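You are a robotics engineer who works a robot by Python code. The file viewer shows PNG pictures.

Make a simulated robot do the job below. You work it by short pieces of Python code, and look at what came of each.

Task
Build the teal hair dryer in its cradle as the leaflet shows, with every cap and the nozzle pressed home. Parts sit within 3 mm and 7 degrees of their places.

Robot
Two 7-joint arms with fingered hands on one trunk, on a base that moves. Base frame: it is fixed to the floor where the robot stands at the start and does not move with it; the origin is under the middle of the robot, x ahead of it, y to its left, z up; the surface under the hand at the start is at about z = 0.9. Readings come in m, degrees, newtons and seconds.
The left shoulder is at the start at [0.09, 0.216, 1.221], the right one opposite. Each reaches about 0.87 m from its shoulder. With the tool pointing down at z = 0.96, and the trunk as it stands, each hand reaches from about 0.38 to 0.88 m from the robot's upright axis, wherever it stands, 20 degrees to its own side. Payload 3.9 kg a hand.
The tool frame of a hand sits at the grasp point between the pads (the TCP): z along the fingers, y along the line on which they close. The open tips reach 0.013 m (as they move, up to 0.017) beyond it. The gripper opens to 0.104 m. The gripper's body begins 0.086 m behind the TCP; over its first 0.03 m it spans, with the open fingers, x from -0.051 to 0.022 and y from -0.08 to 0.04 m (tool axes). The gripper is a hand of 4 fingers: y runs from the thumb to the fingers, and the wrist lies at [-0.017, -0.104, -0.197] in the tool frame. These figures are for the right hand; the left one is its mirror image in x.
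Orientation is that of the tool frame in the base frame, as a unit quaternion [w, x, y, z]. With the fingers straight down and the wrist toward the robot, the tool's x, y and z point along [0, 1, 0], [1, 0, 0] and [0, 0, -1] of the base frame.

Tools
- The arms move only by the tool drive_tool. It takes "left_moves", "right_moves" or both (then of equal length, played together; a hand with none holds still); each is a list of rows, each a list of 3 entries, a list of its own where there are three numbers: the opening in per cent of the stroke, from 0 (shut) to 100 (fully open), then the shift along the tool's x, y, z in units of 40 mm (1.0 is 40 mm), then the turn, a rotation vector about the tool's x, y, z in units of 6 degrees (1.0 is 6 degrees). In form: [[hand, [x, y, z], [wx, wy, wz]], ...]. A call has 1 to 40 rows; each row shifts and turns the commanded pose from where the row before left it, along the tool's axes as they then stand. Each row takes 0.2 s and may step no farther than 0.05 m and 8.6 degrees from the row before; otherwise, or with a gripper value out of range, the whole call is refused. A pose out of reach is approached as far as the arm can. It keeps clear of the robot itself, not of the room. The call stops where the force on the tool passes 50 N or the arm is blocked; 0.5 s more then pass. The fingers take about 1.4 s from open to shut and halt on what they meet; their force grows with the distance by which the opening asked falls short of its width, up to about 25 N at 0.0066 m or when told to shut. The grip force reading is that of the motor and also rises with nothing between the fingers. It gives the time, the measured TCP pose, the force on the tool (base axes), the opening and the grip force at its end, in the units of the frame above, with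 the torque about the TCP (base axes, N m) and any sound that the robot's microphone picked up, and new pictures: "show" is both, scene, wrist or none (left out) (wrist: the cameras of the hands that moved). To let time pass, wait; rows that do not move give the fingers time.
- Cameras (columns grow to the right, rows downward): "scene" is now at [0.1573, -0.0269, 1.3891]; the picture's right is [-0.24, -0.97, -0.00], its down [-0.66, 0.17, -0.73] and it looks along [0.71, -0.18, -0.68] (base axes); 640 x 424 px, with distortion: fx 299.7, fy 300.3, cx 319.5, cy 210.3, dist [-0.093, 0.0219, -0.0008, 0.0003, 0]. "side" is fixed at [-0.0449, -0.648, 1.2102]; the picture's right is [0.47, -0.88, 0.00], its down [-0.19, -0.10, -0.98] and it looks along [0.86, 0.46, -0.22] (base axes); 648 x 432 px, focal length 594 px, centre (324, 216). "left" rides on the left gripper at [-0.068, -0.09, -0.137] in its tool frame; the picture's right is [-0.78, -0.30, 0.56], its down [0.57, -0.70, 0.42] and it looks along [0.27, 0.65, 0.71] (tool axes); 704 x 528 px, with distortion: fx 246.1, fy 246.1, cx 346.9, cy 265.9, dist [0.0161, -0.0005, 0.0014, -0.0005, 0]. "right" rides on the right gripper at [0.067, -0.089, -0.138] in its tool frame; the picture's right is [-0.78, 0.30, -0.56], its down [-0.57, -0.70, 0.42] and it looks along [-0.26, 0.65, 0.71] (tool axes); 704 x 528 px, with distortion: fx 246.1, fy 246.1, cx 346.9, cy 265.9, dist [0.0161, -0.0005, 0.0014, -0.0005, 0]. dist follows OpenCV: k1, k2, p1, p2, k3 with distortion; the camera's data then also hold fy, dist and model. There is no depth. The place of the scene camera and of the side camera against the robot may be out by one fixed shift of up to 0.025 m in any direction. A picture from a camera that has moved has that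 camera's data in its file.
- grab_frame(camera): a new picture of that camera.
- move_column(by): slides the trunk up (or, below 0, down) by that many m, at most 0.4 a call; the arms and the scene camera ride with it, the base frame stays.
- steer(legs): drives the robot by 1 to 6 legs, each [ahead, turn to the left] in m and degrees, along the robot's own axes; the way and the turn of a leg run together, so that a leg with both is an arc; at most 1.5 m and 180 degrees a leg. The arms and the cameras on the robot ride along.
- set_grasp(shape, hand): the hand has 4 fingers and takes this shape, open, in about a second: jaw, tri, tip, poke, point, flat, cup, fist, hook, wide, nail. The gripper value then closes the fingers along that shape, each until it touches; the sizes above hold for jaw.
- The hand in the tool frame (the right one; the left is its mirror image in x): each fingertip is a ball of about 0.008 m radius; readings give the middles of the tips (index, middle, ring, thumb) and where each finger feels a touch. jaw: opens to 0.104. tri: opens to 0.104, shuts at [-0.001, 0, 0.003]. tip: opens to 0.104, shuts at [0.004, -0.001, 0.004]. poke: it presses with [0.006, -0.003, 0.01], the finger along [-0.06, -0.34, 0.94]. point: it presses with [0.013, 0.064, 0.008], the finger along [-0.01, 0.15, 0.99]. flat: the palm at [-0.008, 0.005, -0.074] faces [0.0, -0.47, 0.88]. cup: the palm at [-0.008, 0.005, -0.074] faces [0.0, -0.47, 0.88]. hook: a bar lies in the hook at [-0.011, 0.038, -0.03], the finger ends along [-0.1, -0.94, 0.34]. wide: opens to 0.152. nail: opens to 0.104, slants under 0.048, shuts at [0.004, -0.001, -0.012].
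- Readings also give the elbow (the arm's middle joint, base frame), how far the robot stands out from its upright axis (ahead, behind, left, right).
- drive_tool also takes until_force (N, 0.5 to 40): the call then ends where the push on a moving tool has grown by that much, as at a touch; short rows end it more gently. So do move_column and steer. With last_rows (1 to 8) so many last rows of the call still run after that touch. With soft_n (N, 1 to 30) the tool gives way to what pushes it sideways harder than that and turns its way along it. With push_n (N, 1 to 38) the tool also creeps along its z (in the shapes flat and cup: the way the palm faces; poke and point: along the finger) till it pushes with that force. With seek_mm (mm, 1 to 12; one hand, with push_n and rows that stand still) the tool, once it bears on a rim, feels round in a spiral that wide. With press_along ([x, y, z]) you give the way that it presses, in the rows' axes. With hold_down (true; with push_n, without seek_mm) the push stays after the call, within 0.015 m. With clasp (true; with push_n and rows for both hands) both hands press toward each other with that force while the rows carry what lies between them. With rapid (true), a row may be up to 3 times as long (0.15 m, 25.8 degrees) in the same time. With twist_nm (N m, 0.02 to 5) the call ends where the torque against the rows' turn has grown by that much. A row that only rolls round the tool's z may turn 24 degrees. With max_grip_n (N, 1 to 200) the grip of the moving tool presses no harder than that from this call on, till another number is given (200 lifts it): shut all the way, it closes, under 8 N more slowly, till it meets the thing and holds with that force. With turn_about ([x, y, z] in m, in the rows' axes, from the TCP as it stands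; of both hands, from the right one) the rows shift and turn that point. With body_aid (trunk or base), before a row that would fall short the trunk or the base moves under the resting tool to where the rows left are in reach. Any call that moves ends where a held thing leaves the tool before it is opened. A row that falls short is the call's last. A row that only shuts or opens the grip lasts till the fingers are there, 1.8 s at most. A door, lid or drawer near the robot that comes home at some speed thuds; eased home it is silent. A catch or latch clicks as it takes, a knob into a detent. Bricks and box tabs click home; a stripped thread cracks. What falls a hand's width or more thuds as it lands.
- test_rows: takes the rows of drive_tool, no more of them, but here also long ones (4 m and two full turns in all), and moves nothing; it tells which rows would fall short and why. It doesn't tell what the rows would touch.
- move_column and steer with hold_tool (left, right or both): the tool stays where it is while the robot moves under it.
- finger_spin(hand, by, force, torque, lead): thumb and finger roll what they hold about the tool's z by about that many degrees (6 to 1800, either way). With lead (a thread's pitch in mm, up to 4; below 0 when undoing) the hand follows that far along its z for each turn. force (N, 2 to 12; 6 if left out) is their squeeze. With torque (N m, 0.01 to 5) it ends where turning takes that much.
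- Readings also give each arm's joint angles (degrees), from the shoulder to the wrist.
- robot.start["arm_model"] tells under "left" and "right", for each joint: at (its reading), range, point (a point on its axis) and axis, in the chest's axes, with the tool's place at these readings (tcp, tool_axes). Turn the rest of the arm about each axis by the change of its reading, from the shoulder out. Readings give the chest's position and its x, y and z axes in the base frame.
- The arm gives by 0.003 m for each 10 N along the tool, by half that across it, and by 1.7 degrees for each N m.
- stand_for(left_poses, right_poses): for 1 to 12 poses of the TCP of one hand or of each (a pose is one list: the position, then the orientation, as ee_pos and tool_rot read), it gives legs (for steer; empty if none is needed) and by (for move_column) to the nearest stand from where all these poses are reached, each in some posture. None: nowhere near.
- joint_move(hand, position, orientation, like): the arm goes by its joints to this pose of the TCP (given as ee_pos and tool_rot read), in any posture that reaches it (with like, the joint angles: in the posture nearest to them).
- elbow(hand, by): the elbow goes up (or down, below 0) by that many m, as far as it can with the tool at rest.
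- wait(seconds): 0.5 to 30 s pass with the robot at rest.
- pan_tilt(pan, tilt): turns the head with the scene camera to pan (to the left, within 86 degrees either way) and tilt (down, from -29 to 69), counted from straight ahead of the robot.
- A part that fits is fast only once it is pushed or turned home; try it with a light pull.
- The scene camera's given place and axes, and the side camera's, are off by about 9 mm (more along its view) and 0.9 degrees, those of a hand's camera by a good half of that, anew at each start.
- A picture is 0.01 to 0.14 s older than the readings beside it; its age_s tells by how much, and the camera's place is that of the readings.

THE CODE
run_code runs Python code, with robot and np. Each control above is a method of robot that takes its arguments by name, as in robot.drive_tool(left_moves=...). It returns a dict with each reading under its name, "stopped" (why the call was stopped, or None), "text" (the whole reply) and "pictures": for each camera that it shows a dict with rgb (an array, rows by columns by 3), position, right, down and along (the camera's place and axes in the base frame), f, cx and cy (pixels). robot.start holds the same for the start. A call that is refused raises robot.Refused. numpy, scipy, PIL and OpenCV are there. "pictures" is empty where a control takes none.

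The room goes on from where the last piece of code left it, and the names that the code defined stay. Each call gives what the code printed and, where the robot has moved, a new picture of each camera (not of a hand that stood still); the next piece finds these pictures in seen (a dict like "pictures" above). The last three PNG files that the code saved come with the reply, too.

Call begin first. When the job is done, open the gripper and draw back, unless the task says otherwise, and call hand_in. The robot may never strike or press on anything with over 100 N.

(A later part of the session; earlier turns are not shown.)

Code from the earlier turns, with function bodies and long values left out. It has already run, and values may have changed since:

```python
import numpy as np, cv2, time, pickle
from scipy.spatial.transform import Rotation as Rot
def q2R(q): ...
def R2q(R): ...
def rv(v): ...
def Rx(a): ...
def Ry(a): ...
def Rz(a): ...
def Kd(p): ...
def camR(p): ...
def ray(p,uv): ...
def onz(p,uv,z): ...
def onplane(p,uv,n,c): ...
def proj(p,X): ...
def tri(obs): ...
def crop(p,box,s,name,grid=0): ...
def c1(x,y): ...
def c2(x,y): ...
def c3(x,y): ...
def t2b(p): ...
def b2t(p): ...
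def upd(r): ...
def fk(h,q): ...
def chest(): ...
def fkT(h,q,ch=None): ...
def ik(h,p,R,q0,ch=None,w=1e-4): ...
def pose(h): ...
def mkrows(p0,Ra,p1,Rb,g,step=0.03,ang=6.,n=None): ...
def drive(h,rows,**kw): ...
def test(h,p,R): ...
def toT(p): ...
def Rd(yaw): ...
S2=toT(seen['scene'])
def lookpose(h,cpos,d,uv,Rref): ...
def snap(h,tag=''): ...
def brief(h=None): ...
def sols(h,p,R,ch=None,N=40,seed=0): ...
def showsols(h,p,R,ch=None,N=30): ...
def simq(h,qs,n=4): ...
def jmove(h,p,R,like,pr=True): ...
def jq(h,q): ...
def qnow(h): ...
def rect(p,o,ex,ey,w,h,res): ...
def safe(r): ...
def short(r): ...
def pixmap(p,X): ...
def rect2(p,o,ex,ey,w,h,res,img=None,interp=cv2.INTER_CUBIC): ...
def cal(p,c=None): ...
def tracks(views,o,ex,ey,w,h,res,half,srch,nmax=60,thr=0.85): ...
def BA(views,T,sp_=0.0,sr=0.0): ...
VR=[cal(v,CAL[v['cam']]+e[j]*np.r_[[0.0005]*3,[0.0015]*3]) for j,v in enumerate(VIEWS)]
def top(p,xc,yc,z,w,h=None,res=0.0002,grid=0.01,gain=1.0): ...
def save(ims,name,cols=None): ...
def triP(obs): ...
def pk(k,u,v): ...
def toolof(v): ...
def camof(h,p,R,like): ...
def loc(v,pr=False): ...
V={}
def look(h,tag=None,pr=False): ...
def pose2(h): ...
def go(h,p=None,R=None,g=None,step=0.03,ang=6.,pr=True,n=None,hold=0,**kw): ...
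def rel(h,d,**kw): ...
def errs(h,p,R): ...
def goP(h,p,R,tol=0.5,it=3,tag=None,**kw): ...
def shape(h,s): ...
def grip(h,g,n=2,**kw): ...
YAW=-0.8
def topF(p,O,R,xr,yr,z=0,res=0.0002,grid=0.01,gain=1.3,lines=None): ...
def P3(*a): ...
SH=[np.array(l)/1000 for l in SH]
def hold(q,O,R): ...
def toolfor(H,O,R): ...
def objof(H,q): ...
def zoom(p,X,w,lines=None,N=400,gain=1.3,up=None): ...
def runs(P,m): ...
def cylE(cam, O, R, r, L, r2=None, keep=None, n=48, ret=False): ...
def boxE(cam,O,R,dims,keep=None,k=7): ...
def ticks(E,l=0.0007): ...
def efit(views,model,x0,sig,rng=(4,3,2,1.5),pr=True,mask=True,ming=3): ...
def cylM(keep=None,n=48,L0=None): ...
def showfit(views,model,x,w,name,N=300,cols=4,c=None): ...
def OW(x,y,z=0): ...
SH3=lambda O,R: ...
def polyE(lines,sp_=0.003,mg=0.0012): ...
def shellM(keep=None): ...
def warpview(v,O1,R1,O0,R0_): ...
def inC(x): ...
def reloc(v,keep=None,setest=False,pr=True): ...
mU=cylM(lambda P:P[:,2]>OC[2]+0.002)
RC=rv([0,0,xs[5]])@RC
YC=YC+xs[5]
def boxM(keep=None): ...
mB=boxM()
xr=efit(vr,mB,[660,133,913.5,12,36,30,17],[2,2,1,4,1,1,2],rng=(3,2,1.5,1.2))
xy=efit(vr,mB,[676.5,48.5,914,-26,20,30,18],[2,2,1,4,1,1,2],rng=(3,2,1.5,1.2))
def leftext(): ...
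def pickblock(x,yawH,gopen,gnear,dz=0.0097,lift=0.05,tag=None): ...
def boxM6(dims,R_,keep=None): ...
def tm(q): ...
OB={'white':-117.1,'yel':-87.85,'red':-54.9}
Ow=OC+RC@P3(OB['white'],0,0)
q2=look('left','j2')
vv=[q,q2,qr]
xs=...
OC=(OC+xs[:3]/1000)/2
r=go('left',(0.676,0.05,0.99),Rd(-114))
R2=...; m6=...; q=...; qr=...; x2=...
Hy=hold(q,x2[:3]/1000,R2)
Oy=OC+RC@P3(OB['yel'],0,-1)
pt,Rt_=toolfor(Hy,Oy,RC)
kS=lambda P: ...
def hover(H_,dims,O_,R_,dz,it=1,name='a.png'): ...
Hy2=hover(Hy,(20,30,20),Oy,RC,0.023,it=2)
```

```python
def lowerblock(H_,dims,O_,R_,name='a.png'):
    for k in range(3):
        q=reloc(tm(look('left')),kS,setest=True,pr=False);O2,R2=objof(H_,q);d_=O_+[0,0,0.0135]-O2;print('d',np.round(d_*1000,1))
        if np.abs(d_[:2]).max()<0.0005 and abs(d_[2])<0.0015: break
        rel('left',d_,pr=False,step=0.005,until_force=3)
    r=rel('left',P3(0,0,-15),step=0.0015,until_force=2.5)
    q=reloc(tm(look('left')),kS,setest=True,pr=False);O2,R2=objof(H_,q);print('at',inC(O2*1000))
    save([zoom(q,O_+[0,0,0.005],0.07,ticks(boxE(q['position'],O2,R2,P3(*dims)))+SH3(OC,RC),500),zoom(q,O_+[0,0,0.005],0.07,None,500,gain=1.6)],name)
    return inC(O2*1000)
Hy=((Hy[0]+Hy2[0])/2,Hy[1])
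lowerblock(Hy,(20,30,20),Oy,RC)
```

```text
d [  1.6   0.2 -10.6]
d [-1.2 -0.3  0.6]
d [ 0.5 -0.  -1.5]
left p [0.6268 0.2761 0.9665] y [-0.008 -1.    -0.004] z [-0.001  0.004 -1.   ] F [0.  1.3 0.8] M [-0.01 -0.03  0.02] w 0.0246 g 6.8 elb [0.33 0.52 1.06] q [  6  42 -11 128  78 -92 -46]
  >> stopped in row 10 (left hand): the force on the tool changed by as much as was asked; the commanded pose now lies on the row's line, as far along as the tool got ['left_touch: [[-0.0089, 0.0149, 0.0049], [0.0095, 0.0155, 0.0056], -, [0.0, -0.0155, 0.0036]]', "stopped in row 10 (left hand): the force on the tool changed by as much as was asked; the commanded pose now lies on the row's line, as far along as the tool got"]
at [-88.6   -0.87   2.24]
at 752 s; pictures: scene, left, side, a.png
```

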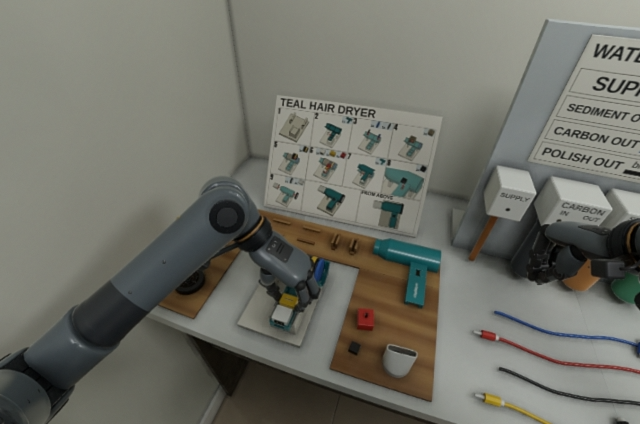

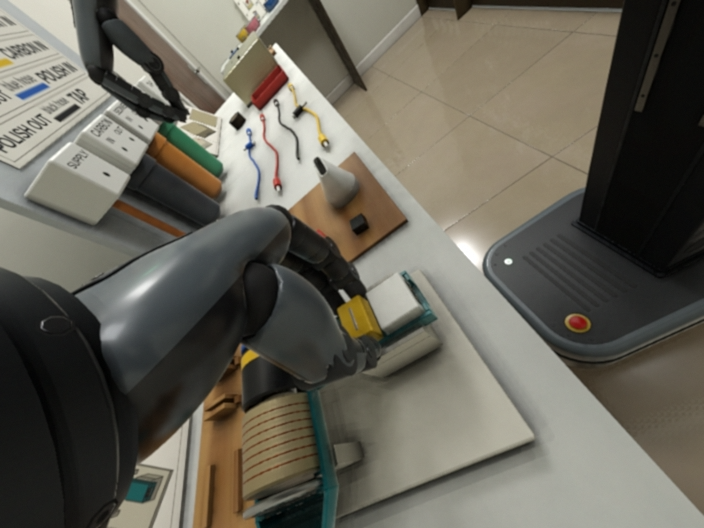

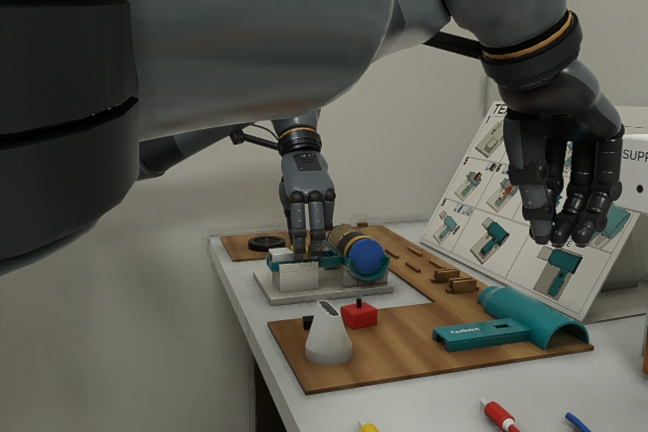

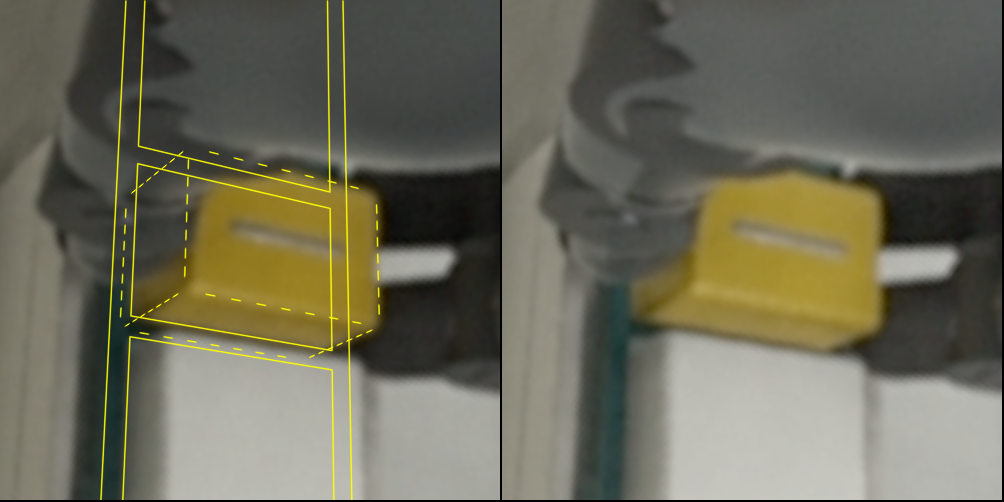

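```python
rel('left',P3(0,0,0.5),pr=False)
grip('left',40,n=3)
rel('left',P3(0,0,50),step=0.01,pr=False)
go('left',(0.66,0.2,1.02),Rd(-80));V['j4']=look('left')
r=go('left',(0.66,0.132,0.98),Rd(-78.65))
Hr=pickblock(xr,-78.65,44,35,lift=0.03)
q=tm(look('left'));O2,R2=objof(Hr,q)
m6=boxM6((36,30,20),R2);x2=efit([q],m6,np.r_[O2*1000,0,0,0],[1,1,.3,1,1,3],rng=(2,1.5,1.2));print(x2[:3]-O2*1000)
save([zoom(V['j4'],Oy,0.1,None,500),zoom(q,O2,0.07,ticks(m6(q['position'],x2)),500)],'a.png')
```

```text
left p [0.6262 0.2768 0.9671] y [-0.008 -1.    -0.004] z [-0.001  0.004 -1.   ] F [ 0.2  0.5 -0.9] M [-0.01 -0.02  0.02] w 0.0392 g 0.1 elb [0.34 0.52 1.06] q [  6  42 -11 128  78 -92 -46]
  tips [[-9, 27, 4], [11, 29, 6], [30, -7, -54], [0, -29, 3]]
left p [0.6608 0.2005 1.0205] y [ 0.174 -0.985 -0.009] z [-0.     0.009 -1.   ] F [ 0.1 -1.3  0.9] M [-0.05 -0.03  0.02] w 0.0392 g 0.1 elb [0.4  0.49 1.06] q [ 20  37 -20 129  69 -91 -24]
left p [0.659  0.1321 0.9794] y [ 0.197 -0.98   0.003] z [-0.003 -0.004 -1.   ] F [-1.6  0.2 -0.3] M [-0.02 -0.01 -0.03] w 0.0392 g 0.0 elb [0.41 0.45 1.05] q [ 21  31 -32 125  57 -84 -20]
left p [0.6587 0.1322 0.9796] y [ 0.197 -0.98   0.006] z [-0.003 -0.006 -1.   ] F [-0.3  0.   0.3] M [ 0.02  0.01 -0.02] w 0.0428 g 0.0 elb [0.41 0.46 1.05] q [ 21  31 -32 125  57 -84 -20]
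  tips [[-9, 30, 5], [11, 31, 4], [30, -7, -54], [0, -31, 2]]
left at [659.8 128.8 951. ] err [-0.9  2.4 -0.1] [-0.43  0.15  0.03] it 0 n 0 F [-0.6  0.3  0.3] w 0.0426 elb [0.4  0.46 1.04]
left at [659.9 131.3 925.4] err [-0.9 -0.   0.4] [ 0.05  0.29 -0.03] it 1 n 0 F [ 0.1 -0.1 -0.3] w 0.0426 elb [0.39 0.45 1.04]
left p [0.6593 0.1314 0.9245] y [ 0.197 -0.98   0.001] z [ 0.003 -0.001 -1.   ] F [ 0.2 -0.2  0.7] M [-0.01 -0.01  0.02] w 0.0263 g 7.1 elb [0.39 0.45 1.04] q [ 18  31 -36 120  54 -77 -25]
  >> None ['left_touch: [[-0.0093, 0.0153, 0.0054], [0.0115, 0.0146, 0.004], -, [-0.0001, -0.016, 0.0024]]']
  tips [[-9, 22, 4], [11, 21, 4], [30, -8, -58], [0, -23, 3]]
left p [0.6589 0.1287 0.9566] y [ 0.197 -0.98   0.001] z [ 0.003 -0.001 -1.   ] F [ 0.1 -0.4  0.6] M [ 0.    0.   -0.04] w 0.0258 g 7.0 elb [0.4  0.45 1.04] q [ 20  30 -34 123  55 -81 -22]
  >> None ['left_touch: [[-0.0085, 0.0148, 0.0046], [0.0108, 0.0138, 0.0036], -, [0.0005, -0.0161, 0.0027]]']
fit [659.15 129.16 946.98   0.37   0.37   2.63] n [38] res 0.15
[ 0.1097 -0.4939  0.0258]
at 779 s; pictures: scene, left, side, a.png
```

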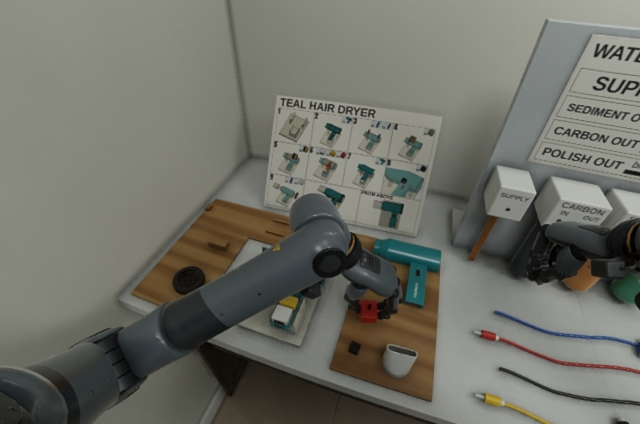

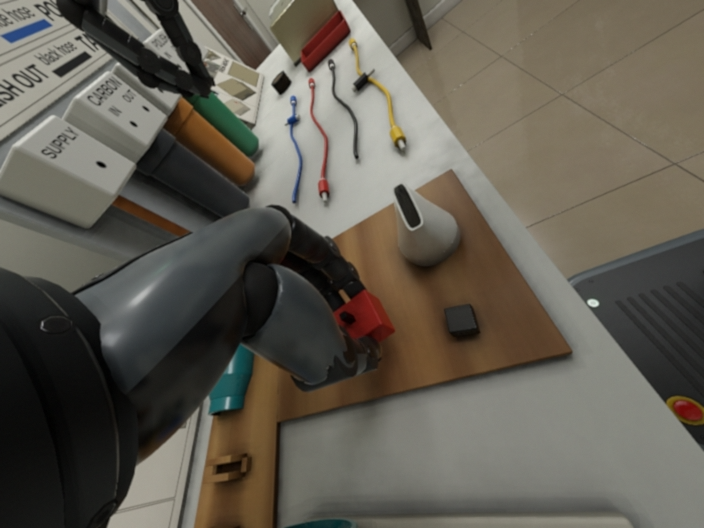

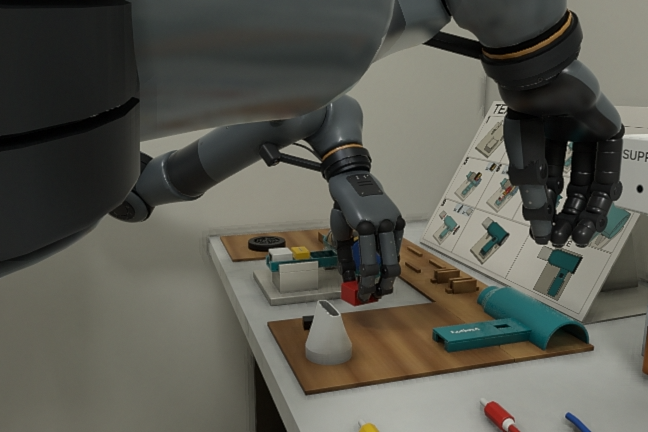

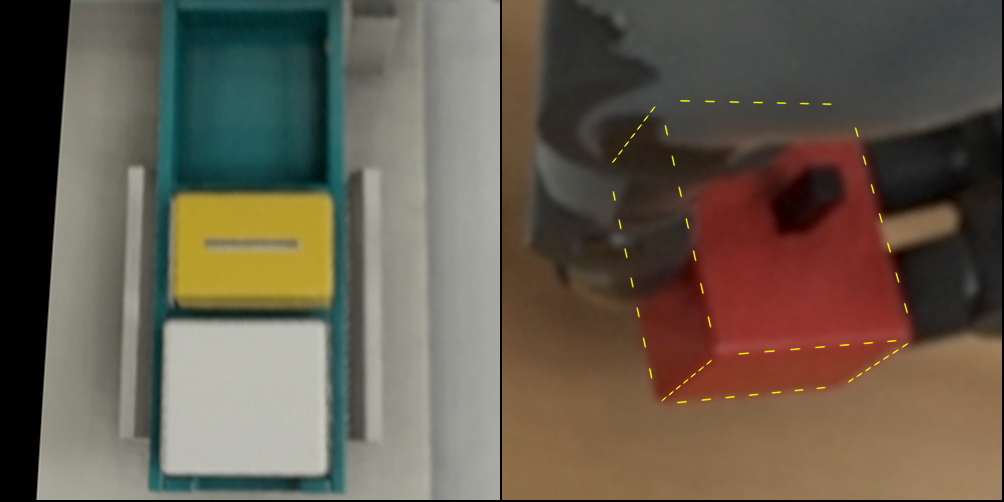

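```python
Hr=hold(q,x2[:3]/1000,Rz(2.4)@R2)
Or=OC+RC@P3(OB['red'],0,-1);pt,Rt_=toolfor(Hr,Or,RC)
rel('left',[0,0,0.07],step=0.02,pr=False)
go('left',pt+[0,0,0.06],Rt_,step=0.02)
kS=lambda P:(P[:,0]<-0.027)&((P[:,0]>-0.032)|(np.abs(P[:,1])>0.017))
Hr2=hover(Hr,(36,30,20),Or,RC,0.025,it=2,name='b.png')
lowerblock(Hr,(36,30,20),Or,RC)
```

```text
left p [0.6569 0.2767 1.024 ] y [-0.046 -0.999  0.004] z [ 0.001 -0.004 -1.   ] F [-0.5  0.8  0. ] M [0.03 0.01 0.03] w 0.0254 g 7.4 elb [0.39 0.51 1.08] q [ 17  42  -8 124  85 -98 -44]
  >> None ['left_touch: [[-0.0086, 0.0144, 0.0038], [0.011, 0.0138, 0.0037], -, [0.0001, -0.0157, 0.0027]]']
left at [658.8 276.7 988.1] err [ 0.7 -0.2  0.8] [ 0.48 -0.12  0.1 ] it 1 n 7 F [ 0.4 -0.2 -0.3] w 0.0254 elb [0.37 0.51 1.07]
reloc left [ 0.36  0.8   0.   -0.    0.    0.46]
fit [658.11 277.15 978.6    2.01   2.55  -0.46] n [37] res 0.25
obj [-56.35   0.28  23.18] pred [-55.97  -0.2   23.19] [-0.5  0.1 -0.6]
d [  1.    0.3 -10.8]
d [-0.8 -0.8 -0.7]
d [ 0.3 -0.7 -0.4]
left p [0.658  0.2765 0.9669] y [-0.053 -0.999  0.012] z [ 0.002 -0.012 -1.   ] F [0.5 0.8 0.2] M [ 0.03  0.03 -0.01] w 0.0233 g 7.1 elb [0.37 0.51 1.06] q [ 13  40 -13 120  79 -93 -50]
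  >> stopped in row 9 (left hand): the force on the tool changed by as much as was asked; the commanded pose now lies on the row's line, as far along as the tool got ['left_touch: [[-0.0091, 0.0146, 0.0049], [0.0108, 0.0134, 0.0056], -, [-0.0001, -0.0165, 0.003]]', "stopped in row 9 (left hand): the force on the tool changed by as much as was asked; the commanded pose now lies on the row's line, as far along as the tool got"]
at [-54.52  -0.73   2.67]
at 801 s; pictures: scene, left, side, b.png, a.png
```

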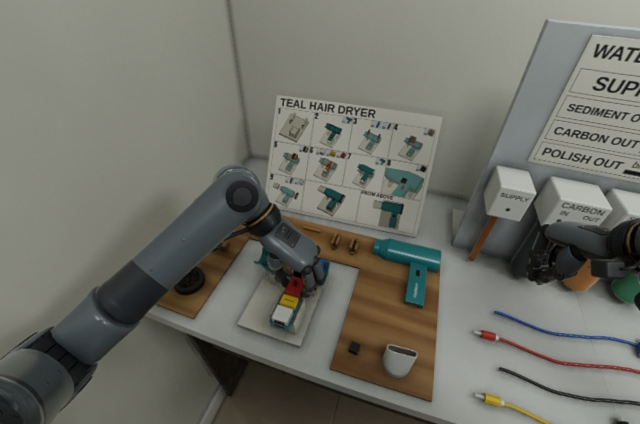

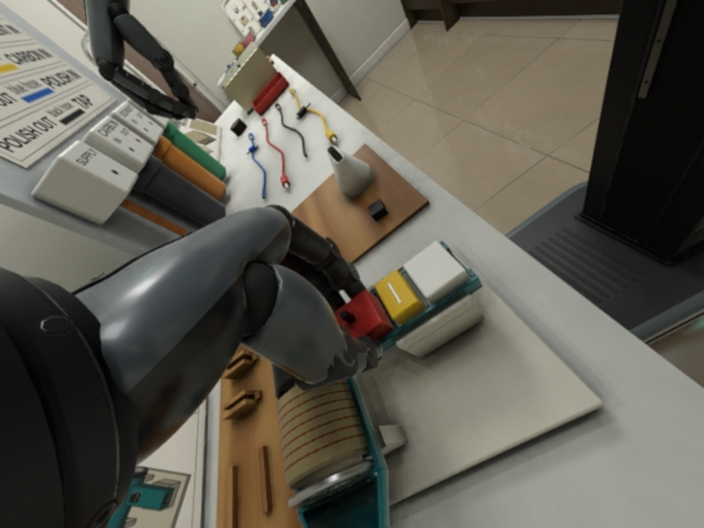

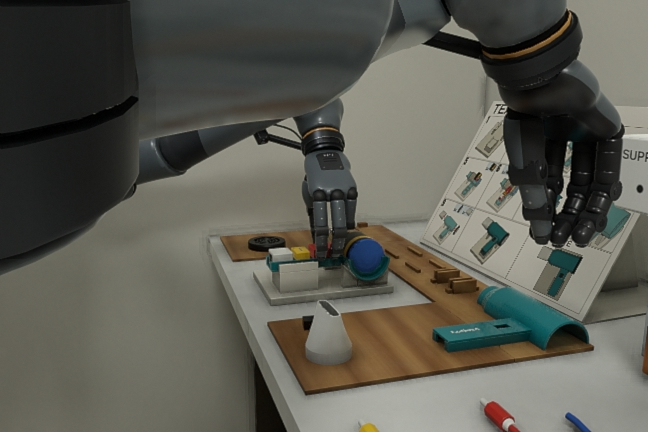

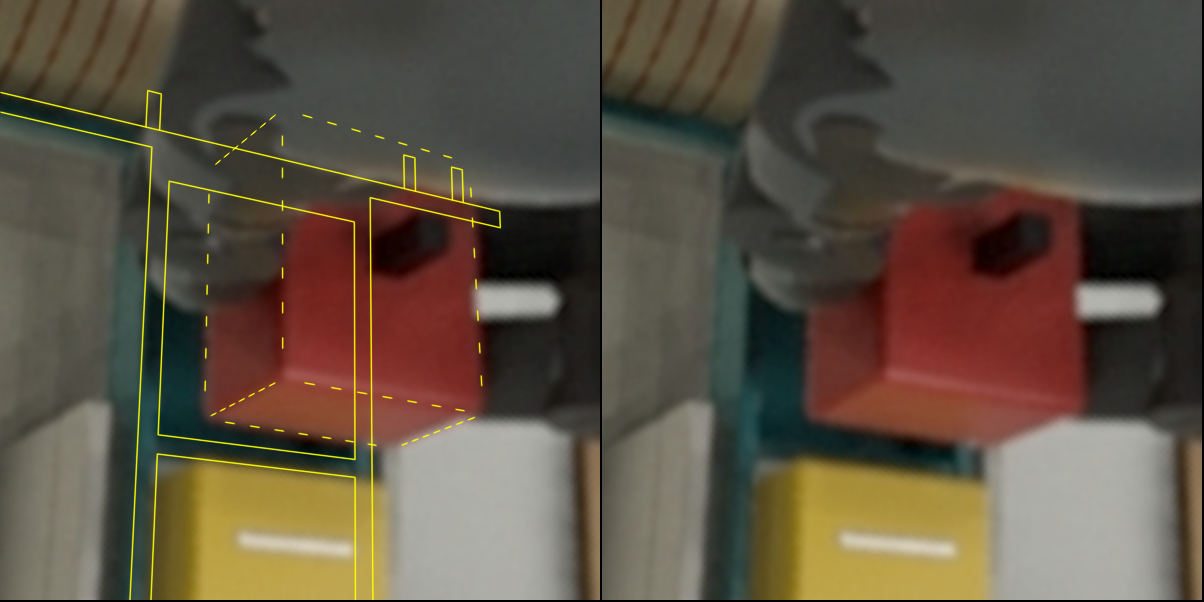

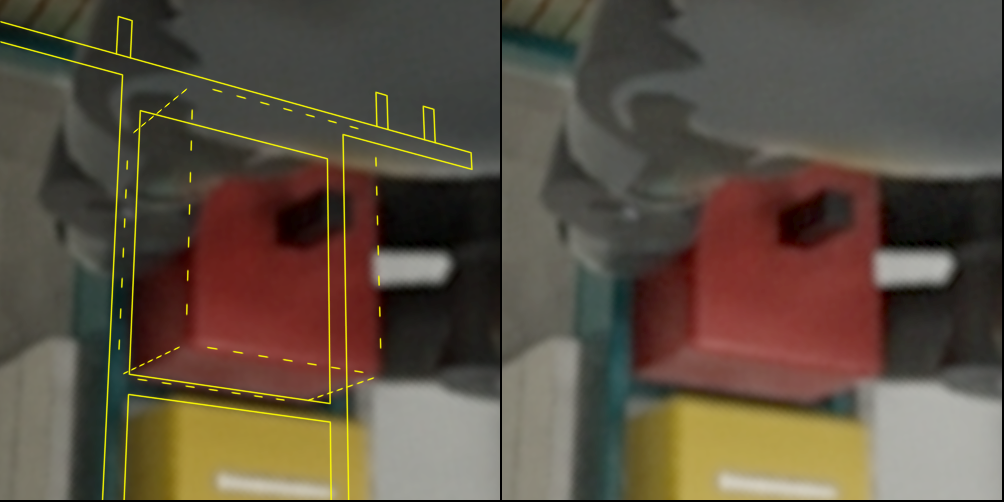

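```python
rel('left',P3(0,0,0.5),pr=False)
grip('left',40,n=3)
rel('left',P3(0,0,60),step=0.01,pr=False)
go('left',(0.70,0.22,1.03),Rd(-75));k1=look('left','k1')
r=upd(robot.elbow(hand='left',by=-0.02))
go('left',(0.72,0.35,1.025),Rd(-10));k2=look('left','k2')
go('left',(0.74,0.44,1.025),Rd(0));k5=look('left','k5')
go('right',(0.72,0.0,1.06),Rd(30),pr=False)
go('right',(0.70,0.13,1.01),Rd(35));k3=look('right','k3')
go('right',(0.73,0.2,1.02),Rd(40));k4=look('right','k4')
vv=[k1,k2,k3,k4,k5]
kO=lambda P:(np.abs(P[:,0])>0.0295)&~((P[:,0]<-0.033)&(np.abs(P[:,1])<0.017))|(P[:,1]>0.078)
xs=efit(vv,shellM(kO),np.r_[OC*1000,0,-.3,0],[1,1,.2,.05,.3,.5],rng=(1.5,1.2,1.0),ming=2);print(inC(xs))
ims=[];L_=[[] for v in vv]
for nm,dims in [('white',(28,30,20)),('yel',(20,30,20)),('red',(36,30,20))]:
    m6=boxM6(dims,RC,lambda P:P[:,2]>OC[2]+0.006);x2=efit(vv,m6,np.r_[(OC+RC@P3(OB[nm],0,-1))*1000,0,0,0],[1,1,3,2,2,2],rng=(2,1.5,1.2));print(nm,inC(x2))
    for l,v in zip(L_,vv): l+=ticks(m6(v['position'],x2))
for nm,y_,L0 in [('heater',43.4,44),('fan',-3.85,41.5)]:
    x2=efit(vv,mU,np.r_[(OC+RC@P3(0,y_,-1))*1000,0,YC,27,L0],[1.5,1.5,2,1,1,.2,.2],rng=(1.5,1.2,1.0));print(nm,inC(x2))
save([zoom(v,OC+RC@P3(-45,15,0),0.2,l,700) for v,l in zip(vv[:4],L_)],'a.png',2)
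```

```text
left p [0.6589 0.2745 0.9682] y [-0.053 -0.999  0.01 ] z [ 0.002 -0.01  -1.   ] F [-0.   1.1 -0.3] M [-0.01 -0.01  0.  ] w 0.0427 g 0.2 elb [0.37 0.51 1.06] q [ 13  40 -13 120  79 -93 -50]
  tips [[-9, 30, 4], [10, 29, 4], [30, -7, -54], [0, -30, 3]]
left p [0.7028 0.2198 1.029 ] y [ 0.263 -0.965 -0.008] z [-0.004  0.007 -1.   ] F [-0.7  0.  -0.6] M [0. 0. 0.] w 0.0428 g 0.0 elb [0.42 0.49 1.07] q [ 23  37 -18 122  69 -90 -24]
left p [0.7194 0.3505 1.0238] y [ 0.985 -0.174  0.003] z [ 0.002 -0.005 -1.   ] F [-0.2 -0.4 -0.8] M [0.04 0.01 0.  ] w 0.0428 g 0.0 elb [0.34 0.47 1.02] q [  7  30  -8 131  26 -91  17]
left p [0.7403 0.4411 1.0264] y [ 1.     0.003 -0.004] z [-0.004  0.002 -1.   ] F [-0.9 -1.1 -1. ] M [-0.01  0.02  0.  ] w 0.0428 g 0.0 elb [0.34 0.48 1.04] q [  7  32   2 123  28 -90  17]
right p [0.6988 0.1293 1.0095] y [ 0.819  0.574 -0.   ] z [-0.002  0.002 -1.   ] F [ 0.  -0.9  0.4] M [ 0.01 -0.01 -0.01] w 0.0 g 25.1 elb [ 0.49 -0.26  1.12] q [ 41  40 -56 125  32 -77  46]
right p [0.7307 0.1994 1.0204] y [ 0.767  0.642 -0.004] z [ 0.002 -0.008 -1.   ] F [ 0.6 -0.4  0. ] M [ 0.01 -0.02  0.02] w 0.0 g 24.7 elb [ 0.53 -0.19  1.13] q [ 51  29 -59 112  36 -75  43]
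fit [714.54 276.21 954.63   0.7   -0.39   0.2 ] n [115, 132, 111, 140, 86] res 0.33
[ 0.09 -0.03 -0.79]
fit [597.83 277.63 953.2    0.07  -0.84   0.46] n [27, 14, 28, 28, 0] res 0.32
white [-116.63    0.08   -2.22]
fit [626.84 276.25 953.52   0.49  -0.93   0.05] n [25, 21, 27, 28, 0] res 0.24
yel [-87.6   -0.97  -1.9 ]
fit [660.67 275.95 953.49   0.66  -1.39   0.23] n [28, 28, 28, 28, 5] res 0.46
red [-53.77  -0.9   -1.93]
fit [715.42 318.9  953.56  -1.26  -0.76  27.05  43.36] n [29, 48, 38, 42, 37] res 0.34
heater [ 0.5  42.67 -1.86]
fit [713.73 273.08 955.21  -0.92  -0.84  26.94  40.94] n [29, 29, 42, 46, 20] res 0.42
fan [-0.68 -3.16 -0.21]
at 828 s; pictures: scene, right, left, side, a.png
```

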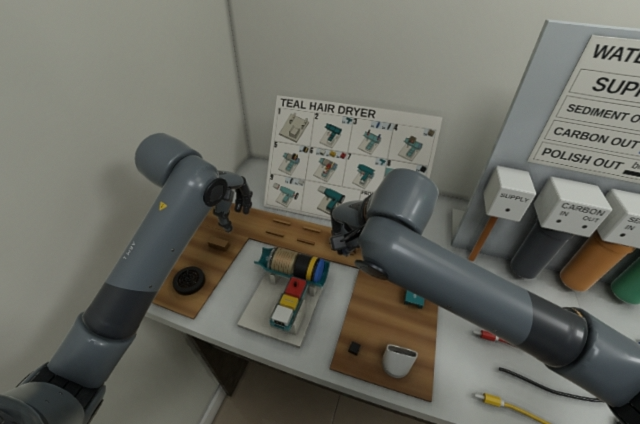

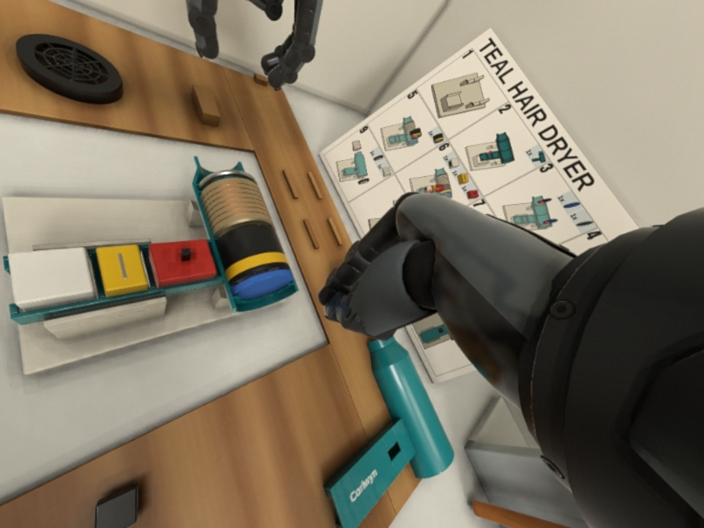

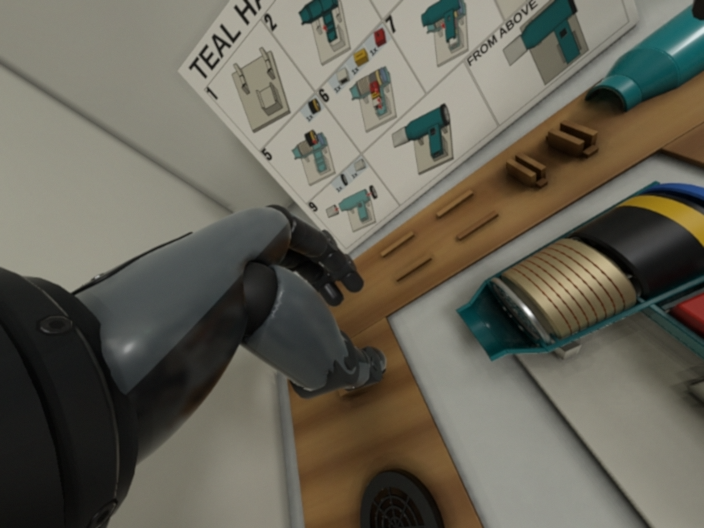

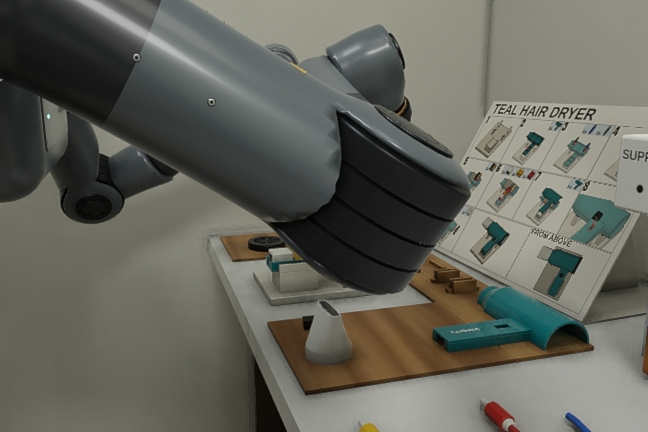

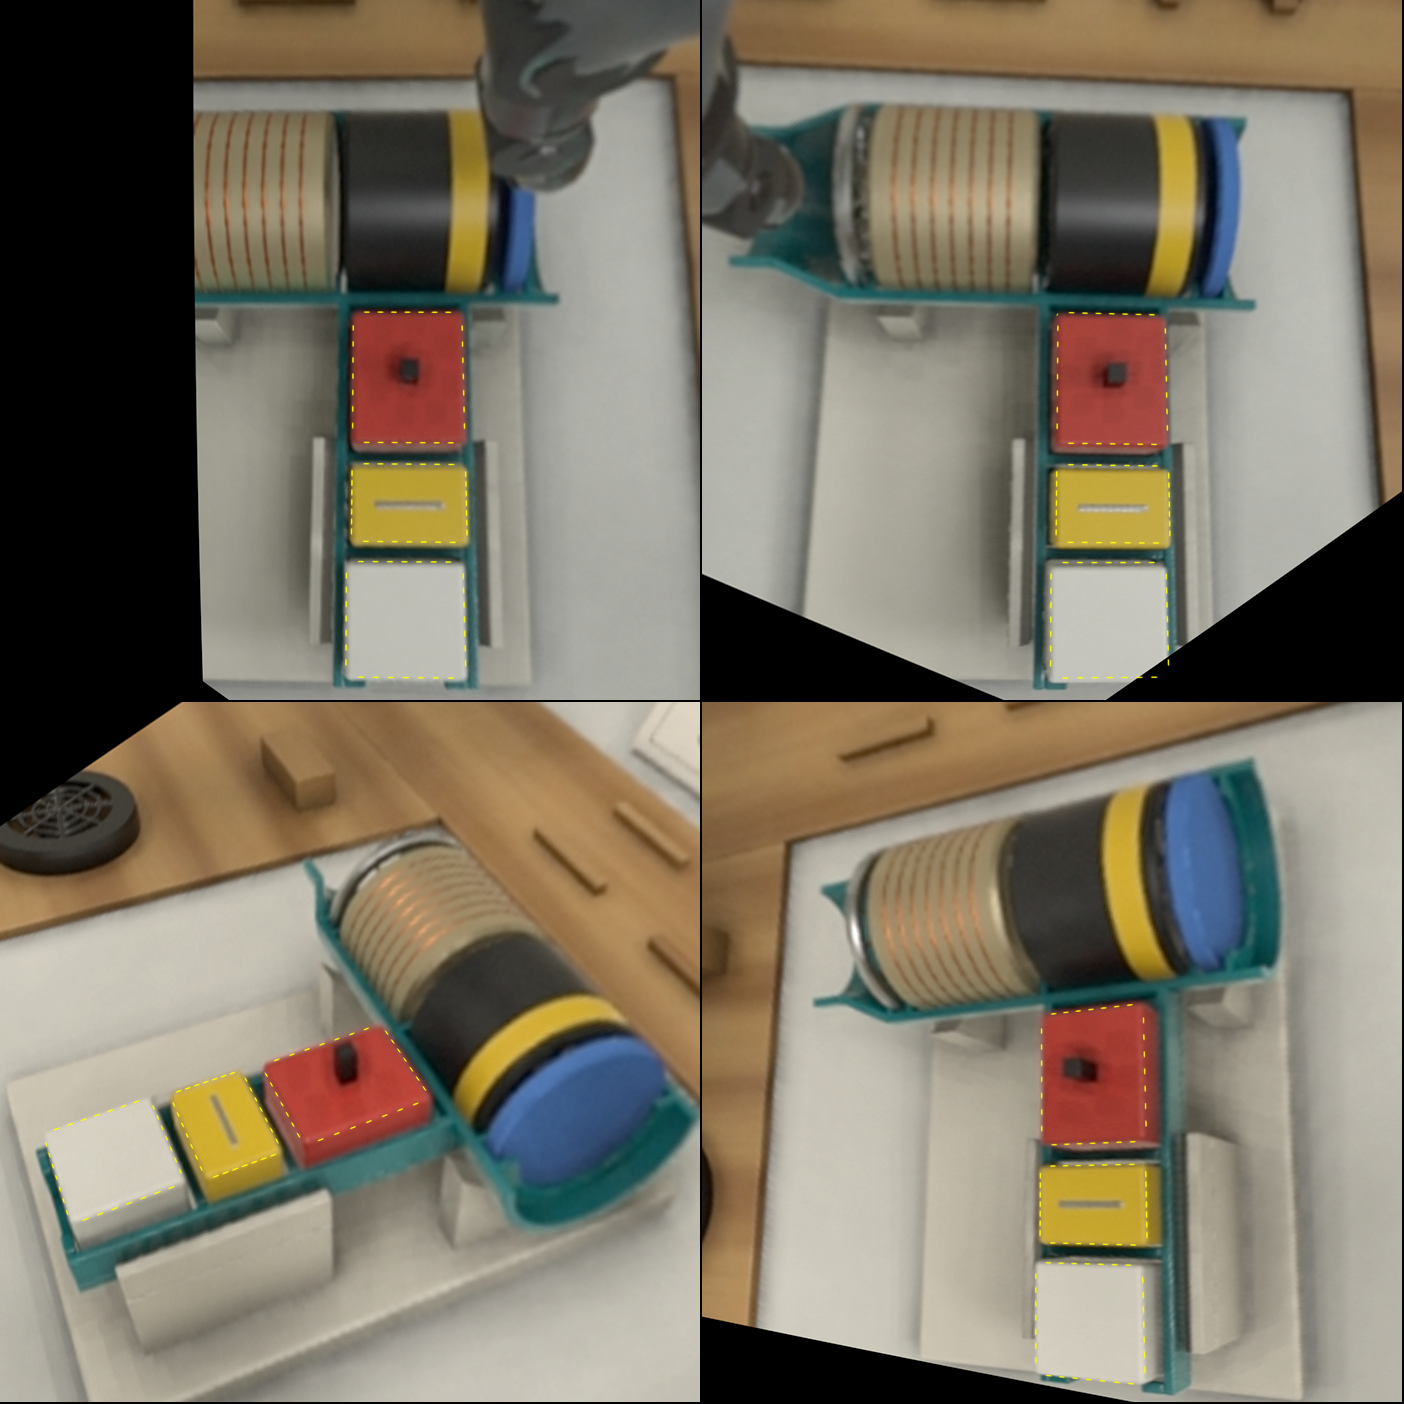

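```python
go('right',(0.80,0.08,1.0),Rd(60));u1=look('right','u1')
go('right',(0.86,0.05,1.0),Rd(0));u2=look('right','u2')
vu=[VR[7],VR[19],VR[25],u1,u2,V['w5']]
OU=np.array([0.843,0.045,0.9056])
save([topF(v,OU,RC,(-0.145,0.04),(-0.055,0.115),z=0.012,res=0.00035,lines=SH[:4]) for v in vu],'a.png',3)
mL=boxM(lambda P:P[:,2]>OC[2]+0.0105)
xl=efit([k1,k2,k3,k4,V['k3']],mL,np.r_[(OC+RC@P3(-54,-0.9,13))*1000,YC,5,5,10],[1.5,1.5,2,1,.5,.5,2],rng=(1.5,1.2,1));print(inC(xl))
showfit([k1,k2,k3,k4],mL,xl,0.03,'b.png')
```

```text
right p [0.798  0.0803 1.0013] y [0.497 0.867 0.008] z [ 0.001  0.008 -1.   ] F [ 0.2 -0.9 -0.2] M [ 0.01 -0.    0.01] w 0.0 g 24.9 elb [ 0.51 -0.27  1.16] q [ 49  45 -49 104  66 -61   0]
right p [0.8582 0.0518 0.999 ] y [ 1.    -0.004 -0.003] z [-0.003 -0.001 -1.   ] F [0.5 0.3 0.3] M [0.01 0.01 0.01] w 0.0 g 25.0 elb [ 0.53 -0.22  1.13] q [ 49  34 -52  97  27 -80  62]
fit [660.49 275.81 969.98 -11.49   5.19   4.87  10.47] n [41, 47, 44, 49, 44] res 0.29
[-53.95  -1.04  14.56]
at 836 s; pictures: scene, right, side, a.png, b.png
```

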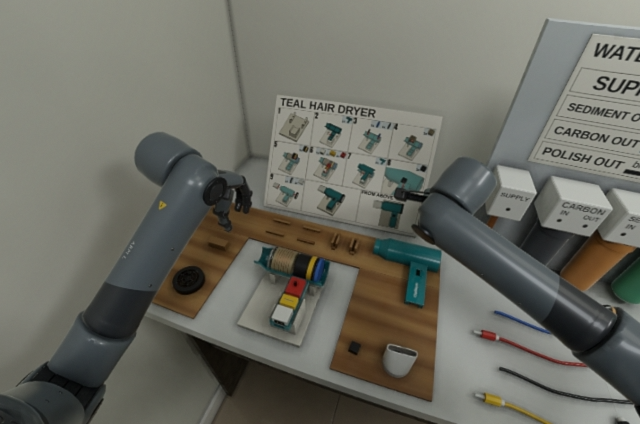

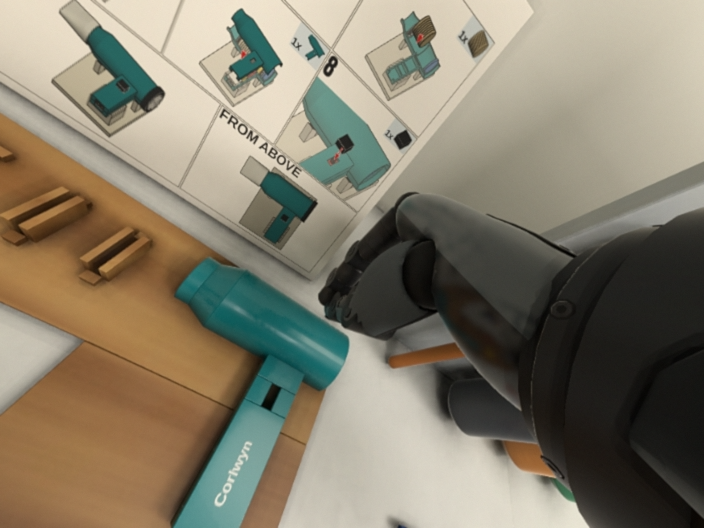

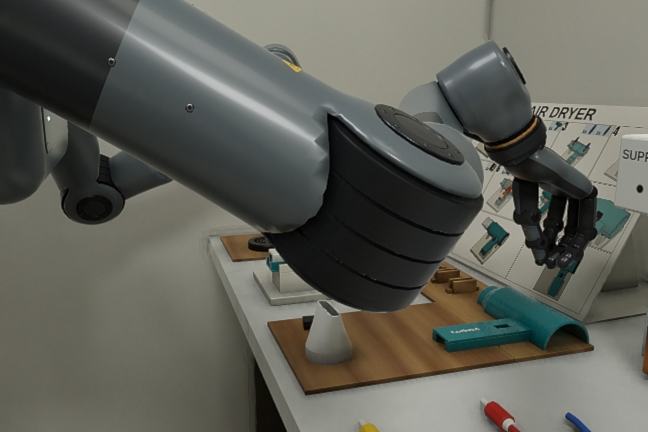

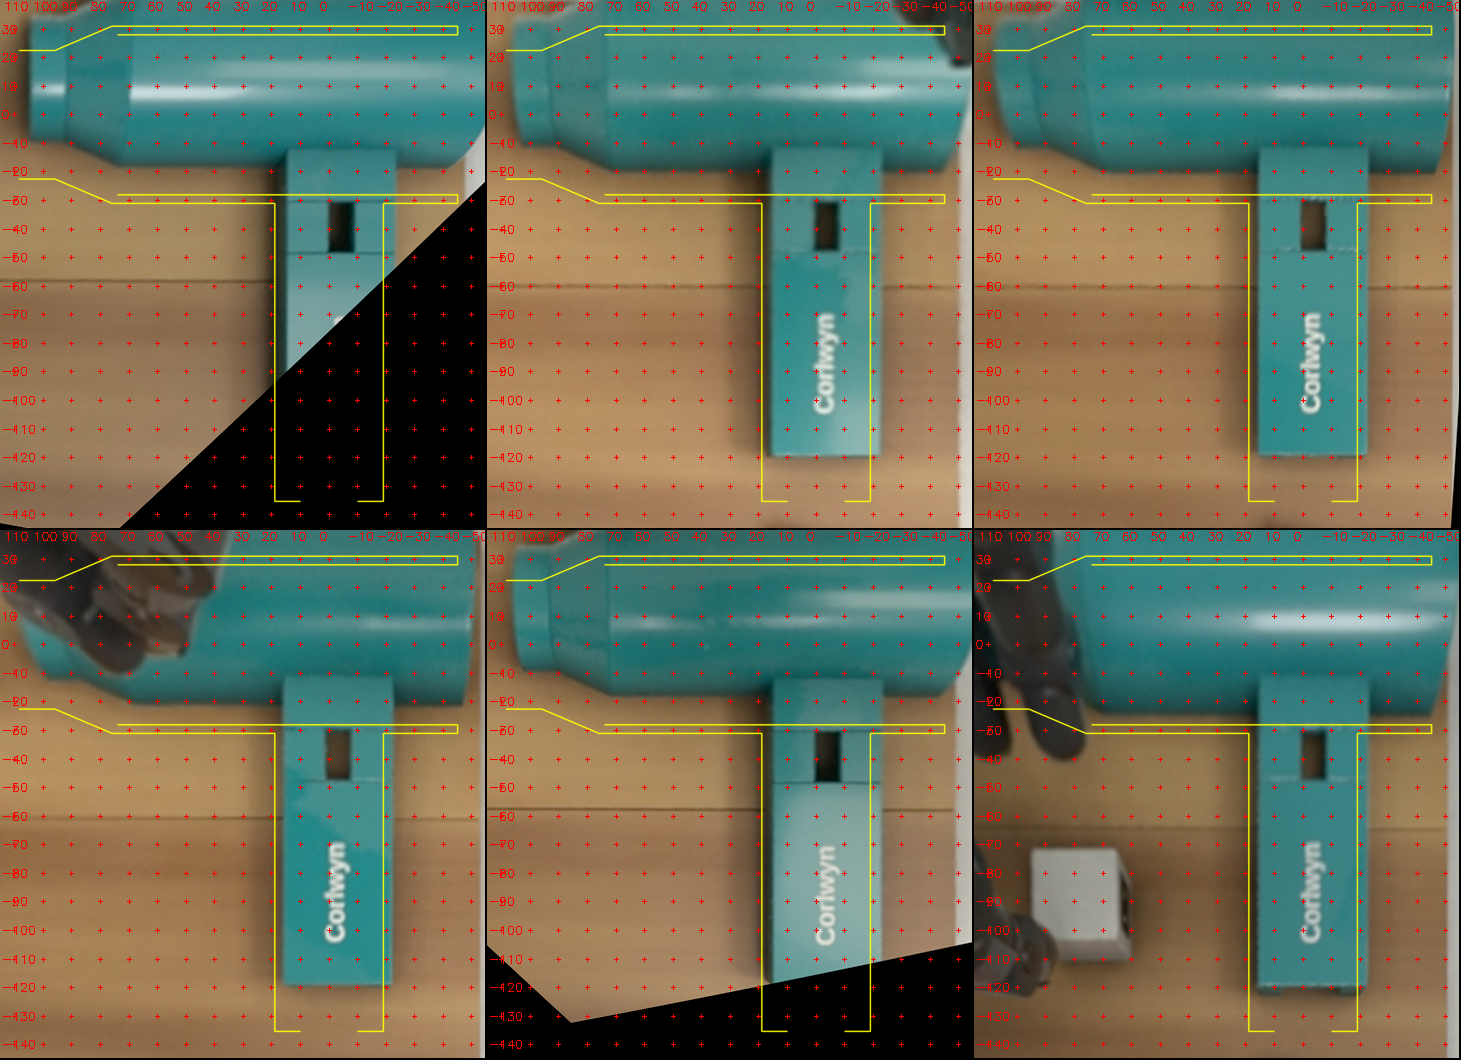

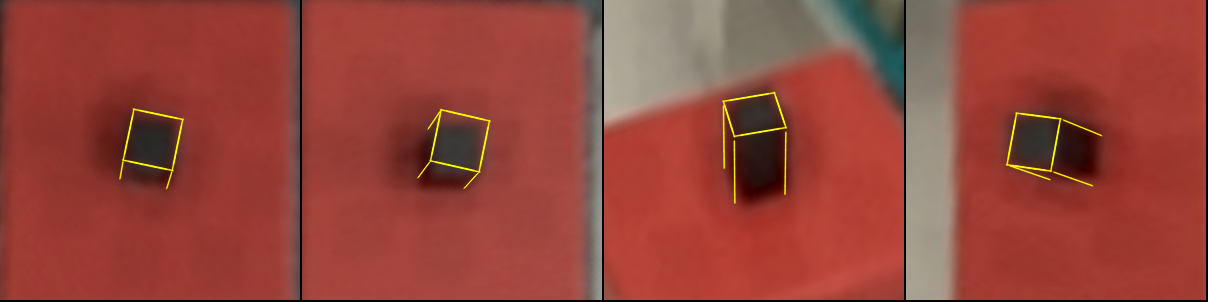

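```python
US=[np.array([(-30,19,13),(-135.3,19,13),(-135.3,-19,13),(-30,-19,13)])/1000,np.array([(-46,4.5,13),(-63.7,4.5,13),(-63.7,-4.5,13),(-46,-4.5,13),(-46,4.5,13)])/1000]
UP,UT=polyE(US)
def upperE(cam,O,R):
    P,T,M=cylE(cam,O+R@P3(0,15.5,0),R,0.031,0.121,n=60);Pl=(P-O)@R
    M=M&(Pl[:,2]>0.002)&(Pl[:,1]<0.07)&~((Pl[:,0]<-0.02)&(np.abs(Pl[:,1])<0.023))
    P2,T2,M2=cylE(cam,O+R@P3(0,102.3,0),R,0.0225,0.0125,n=40);Pl=(P2-O)@R;M2=M2&(Pl[:,2]>0.002)&(Pl[:,1]>0.1)
    return np.vstack([O+UP@R.T,P,P2]),np.vstack([UT@R.T,T,T2]),np.r_[np.ones(len(UP),bool),M,M2]
def upM(R_): return lambda cam,x: upperE(cam,x[:3]/1000,rv(x[3:6])@R_)
RU=Rz(YAW);xu=efit(vu,upM(RU),np.r_[(OU+RC@P3(16,-3.5,0))*1000,0,0,0],[1,1,1,.2,.3,1],rng=(2,1.5,1.2))
save([zoom(v,xu[:3]/1000+P3(-45,20,0),0.22,ticks(upM(RU)(v['position'],xu)),500) for v in vu],'a.png',3)
print('supply near-left bottom corner',tri([(S2,(499,178)),(VR[16],(267,117)),(toT(seen['scene']),(484,207))]))
print('supply near-left top corner',tri([(S2,(509,140)),(VR[16],(216,68)),(toT(seen['scene']),(492,183))]))
```

```text
fit [858.29  40.98 905.11  -0.05   1.18  -0.16] n [108, 131, 139, 128, 127, 124] res 0.18
supply near-left bottom corner (array([ 0.9022, -0.0363,  1.073 ]), [array([-0.4, -1.8]), array([3.9, 1.1]), array([ 0.6, -0.8])])
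supply near-left top corner (array([ 0.8995, -0.0259,  1.1438]), [array([-1.2,  2.5]), array([5.7, 0.3]), array([ 0.4, -5.2])])
at 836 s; pictures: a.png
```

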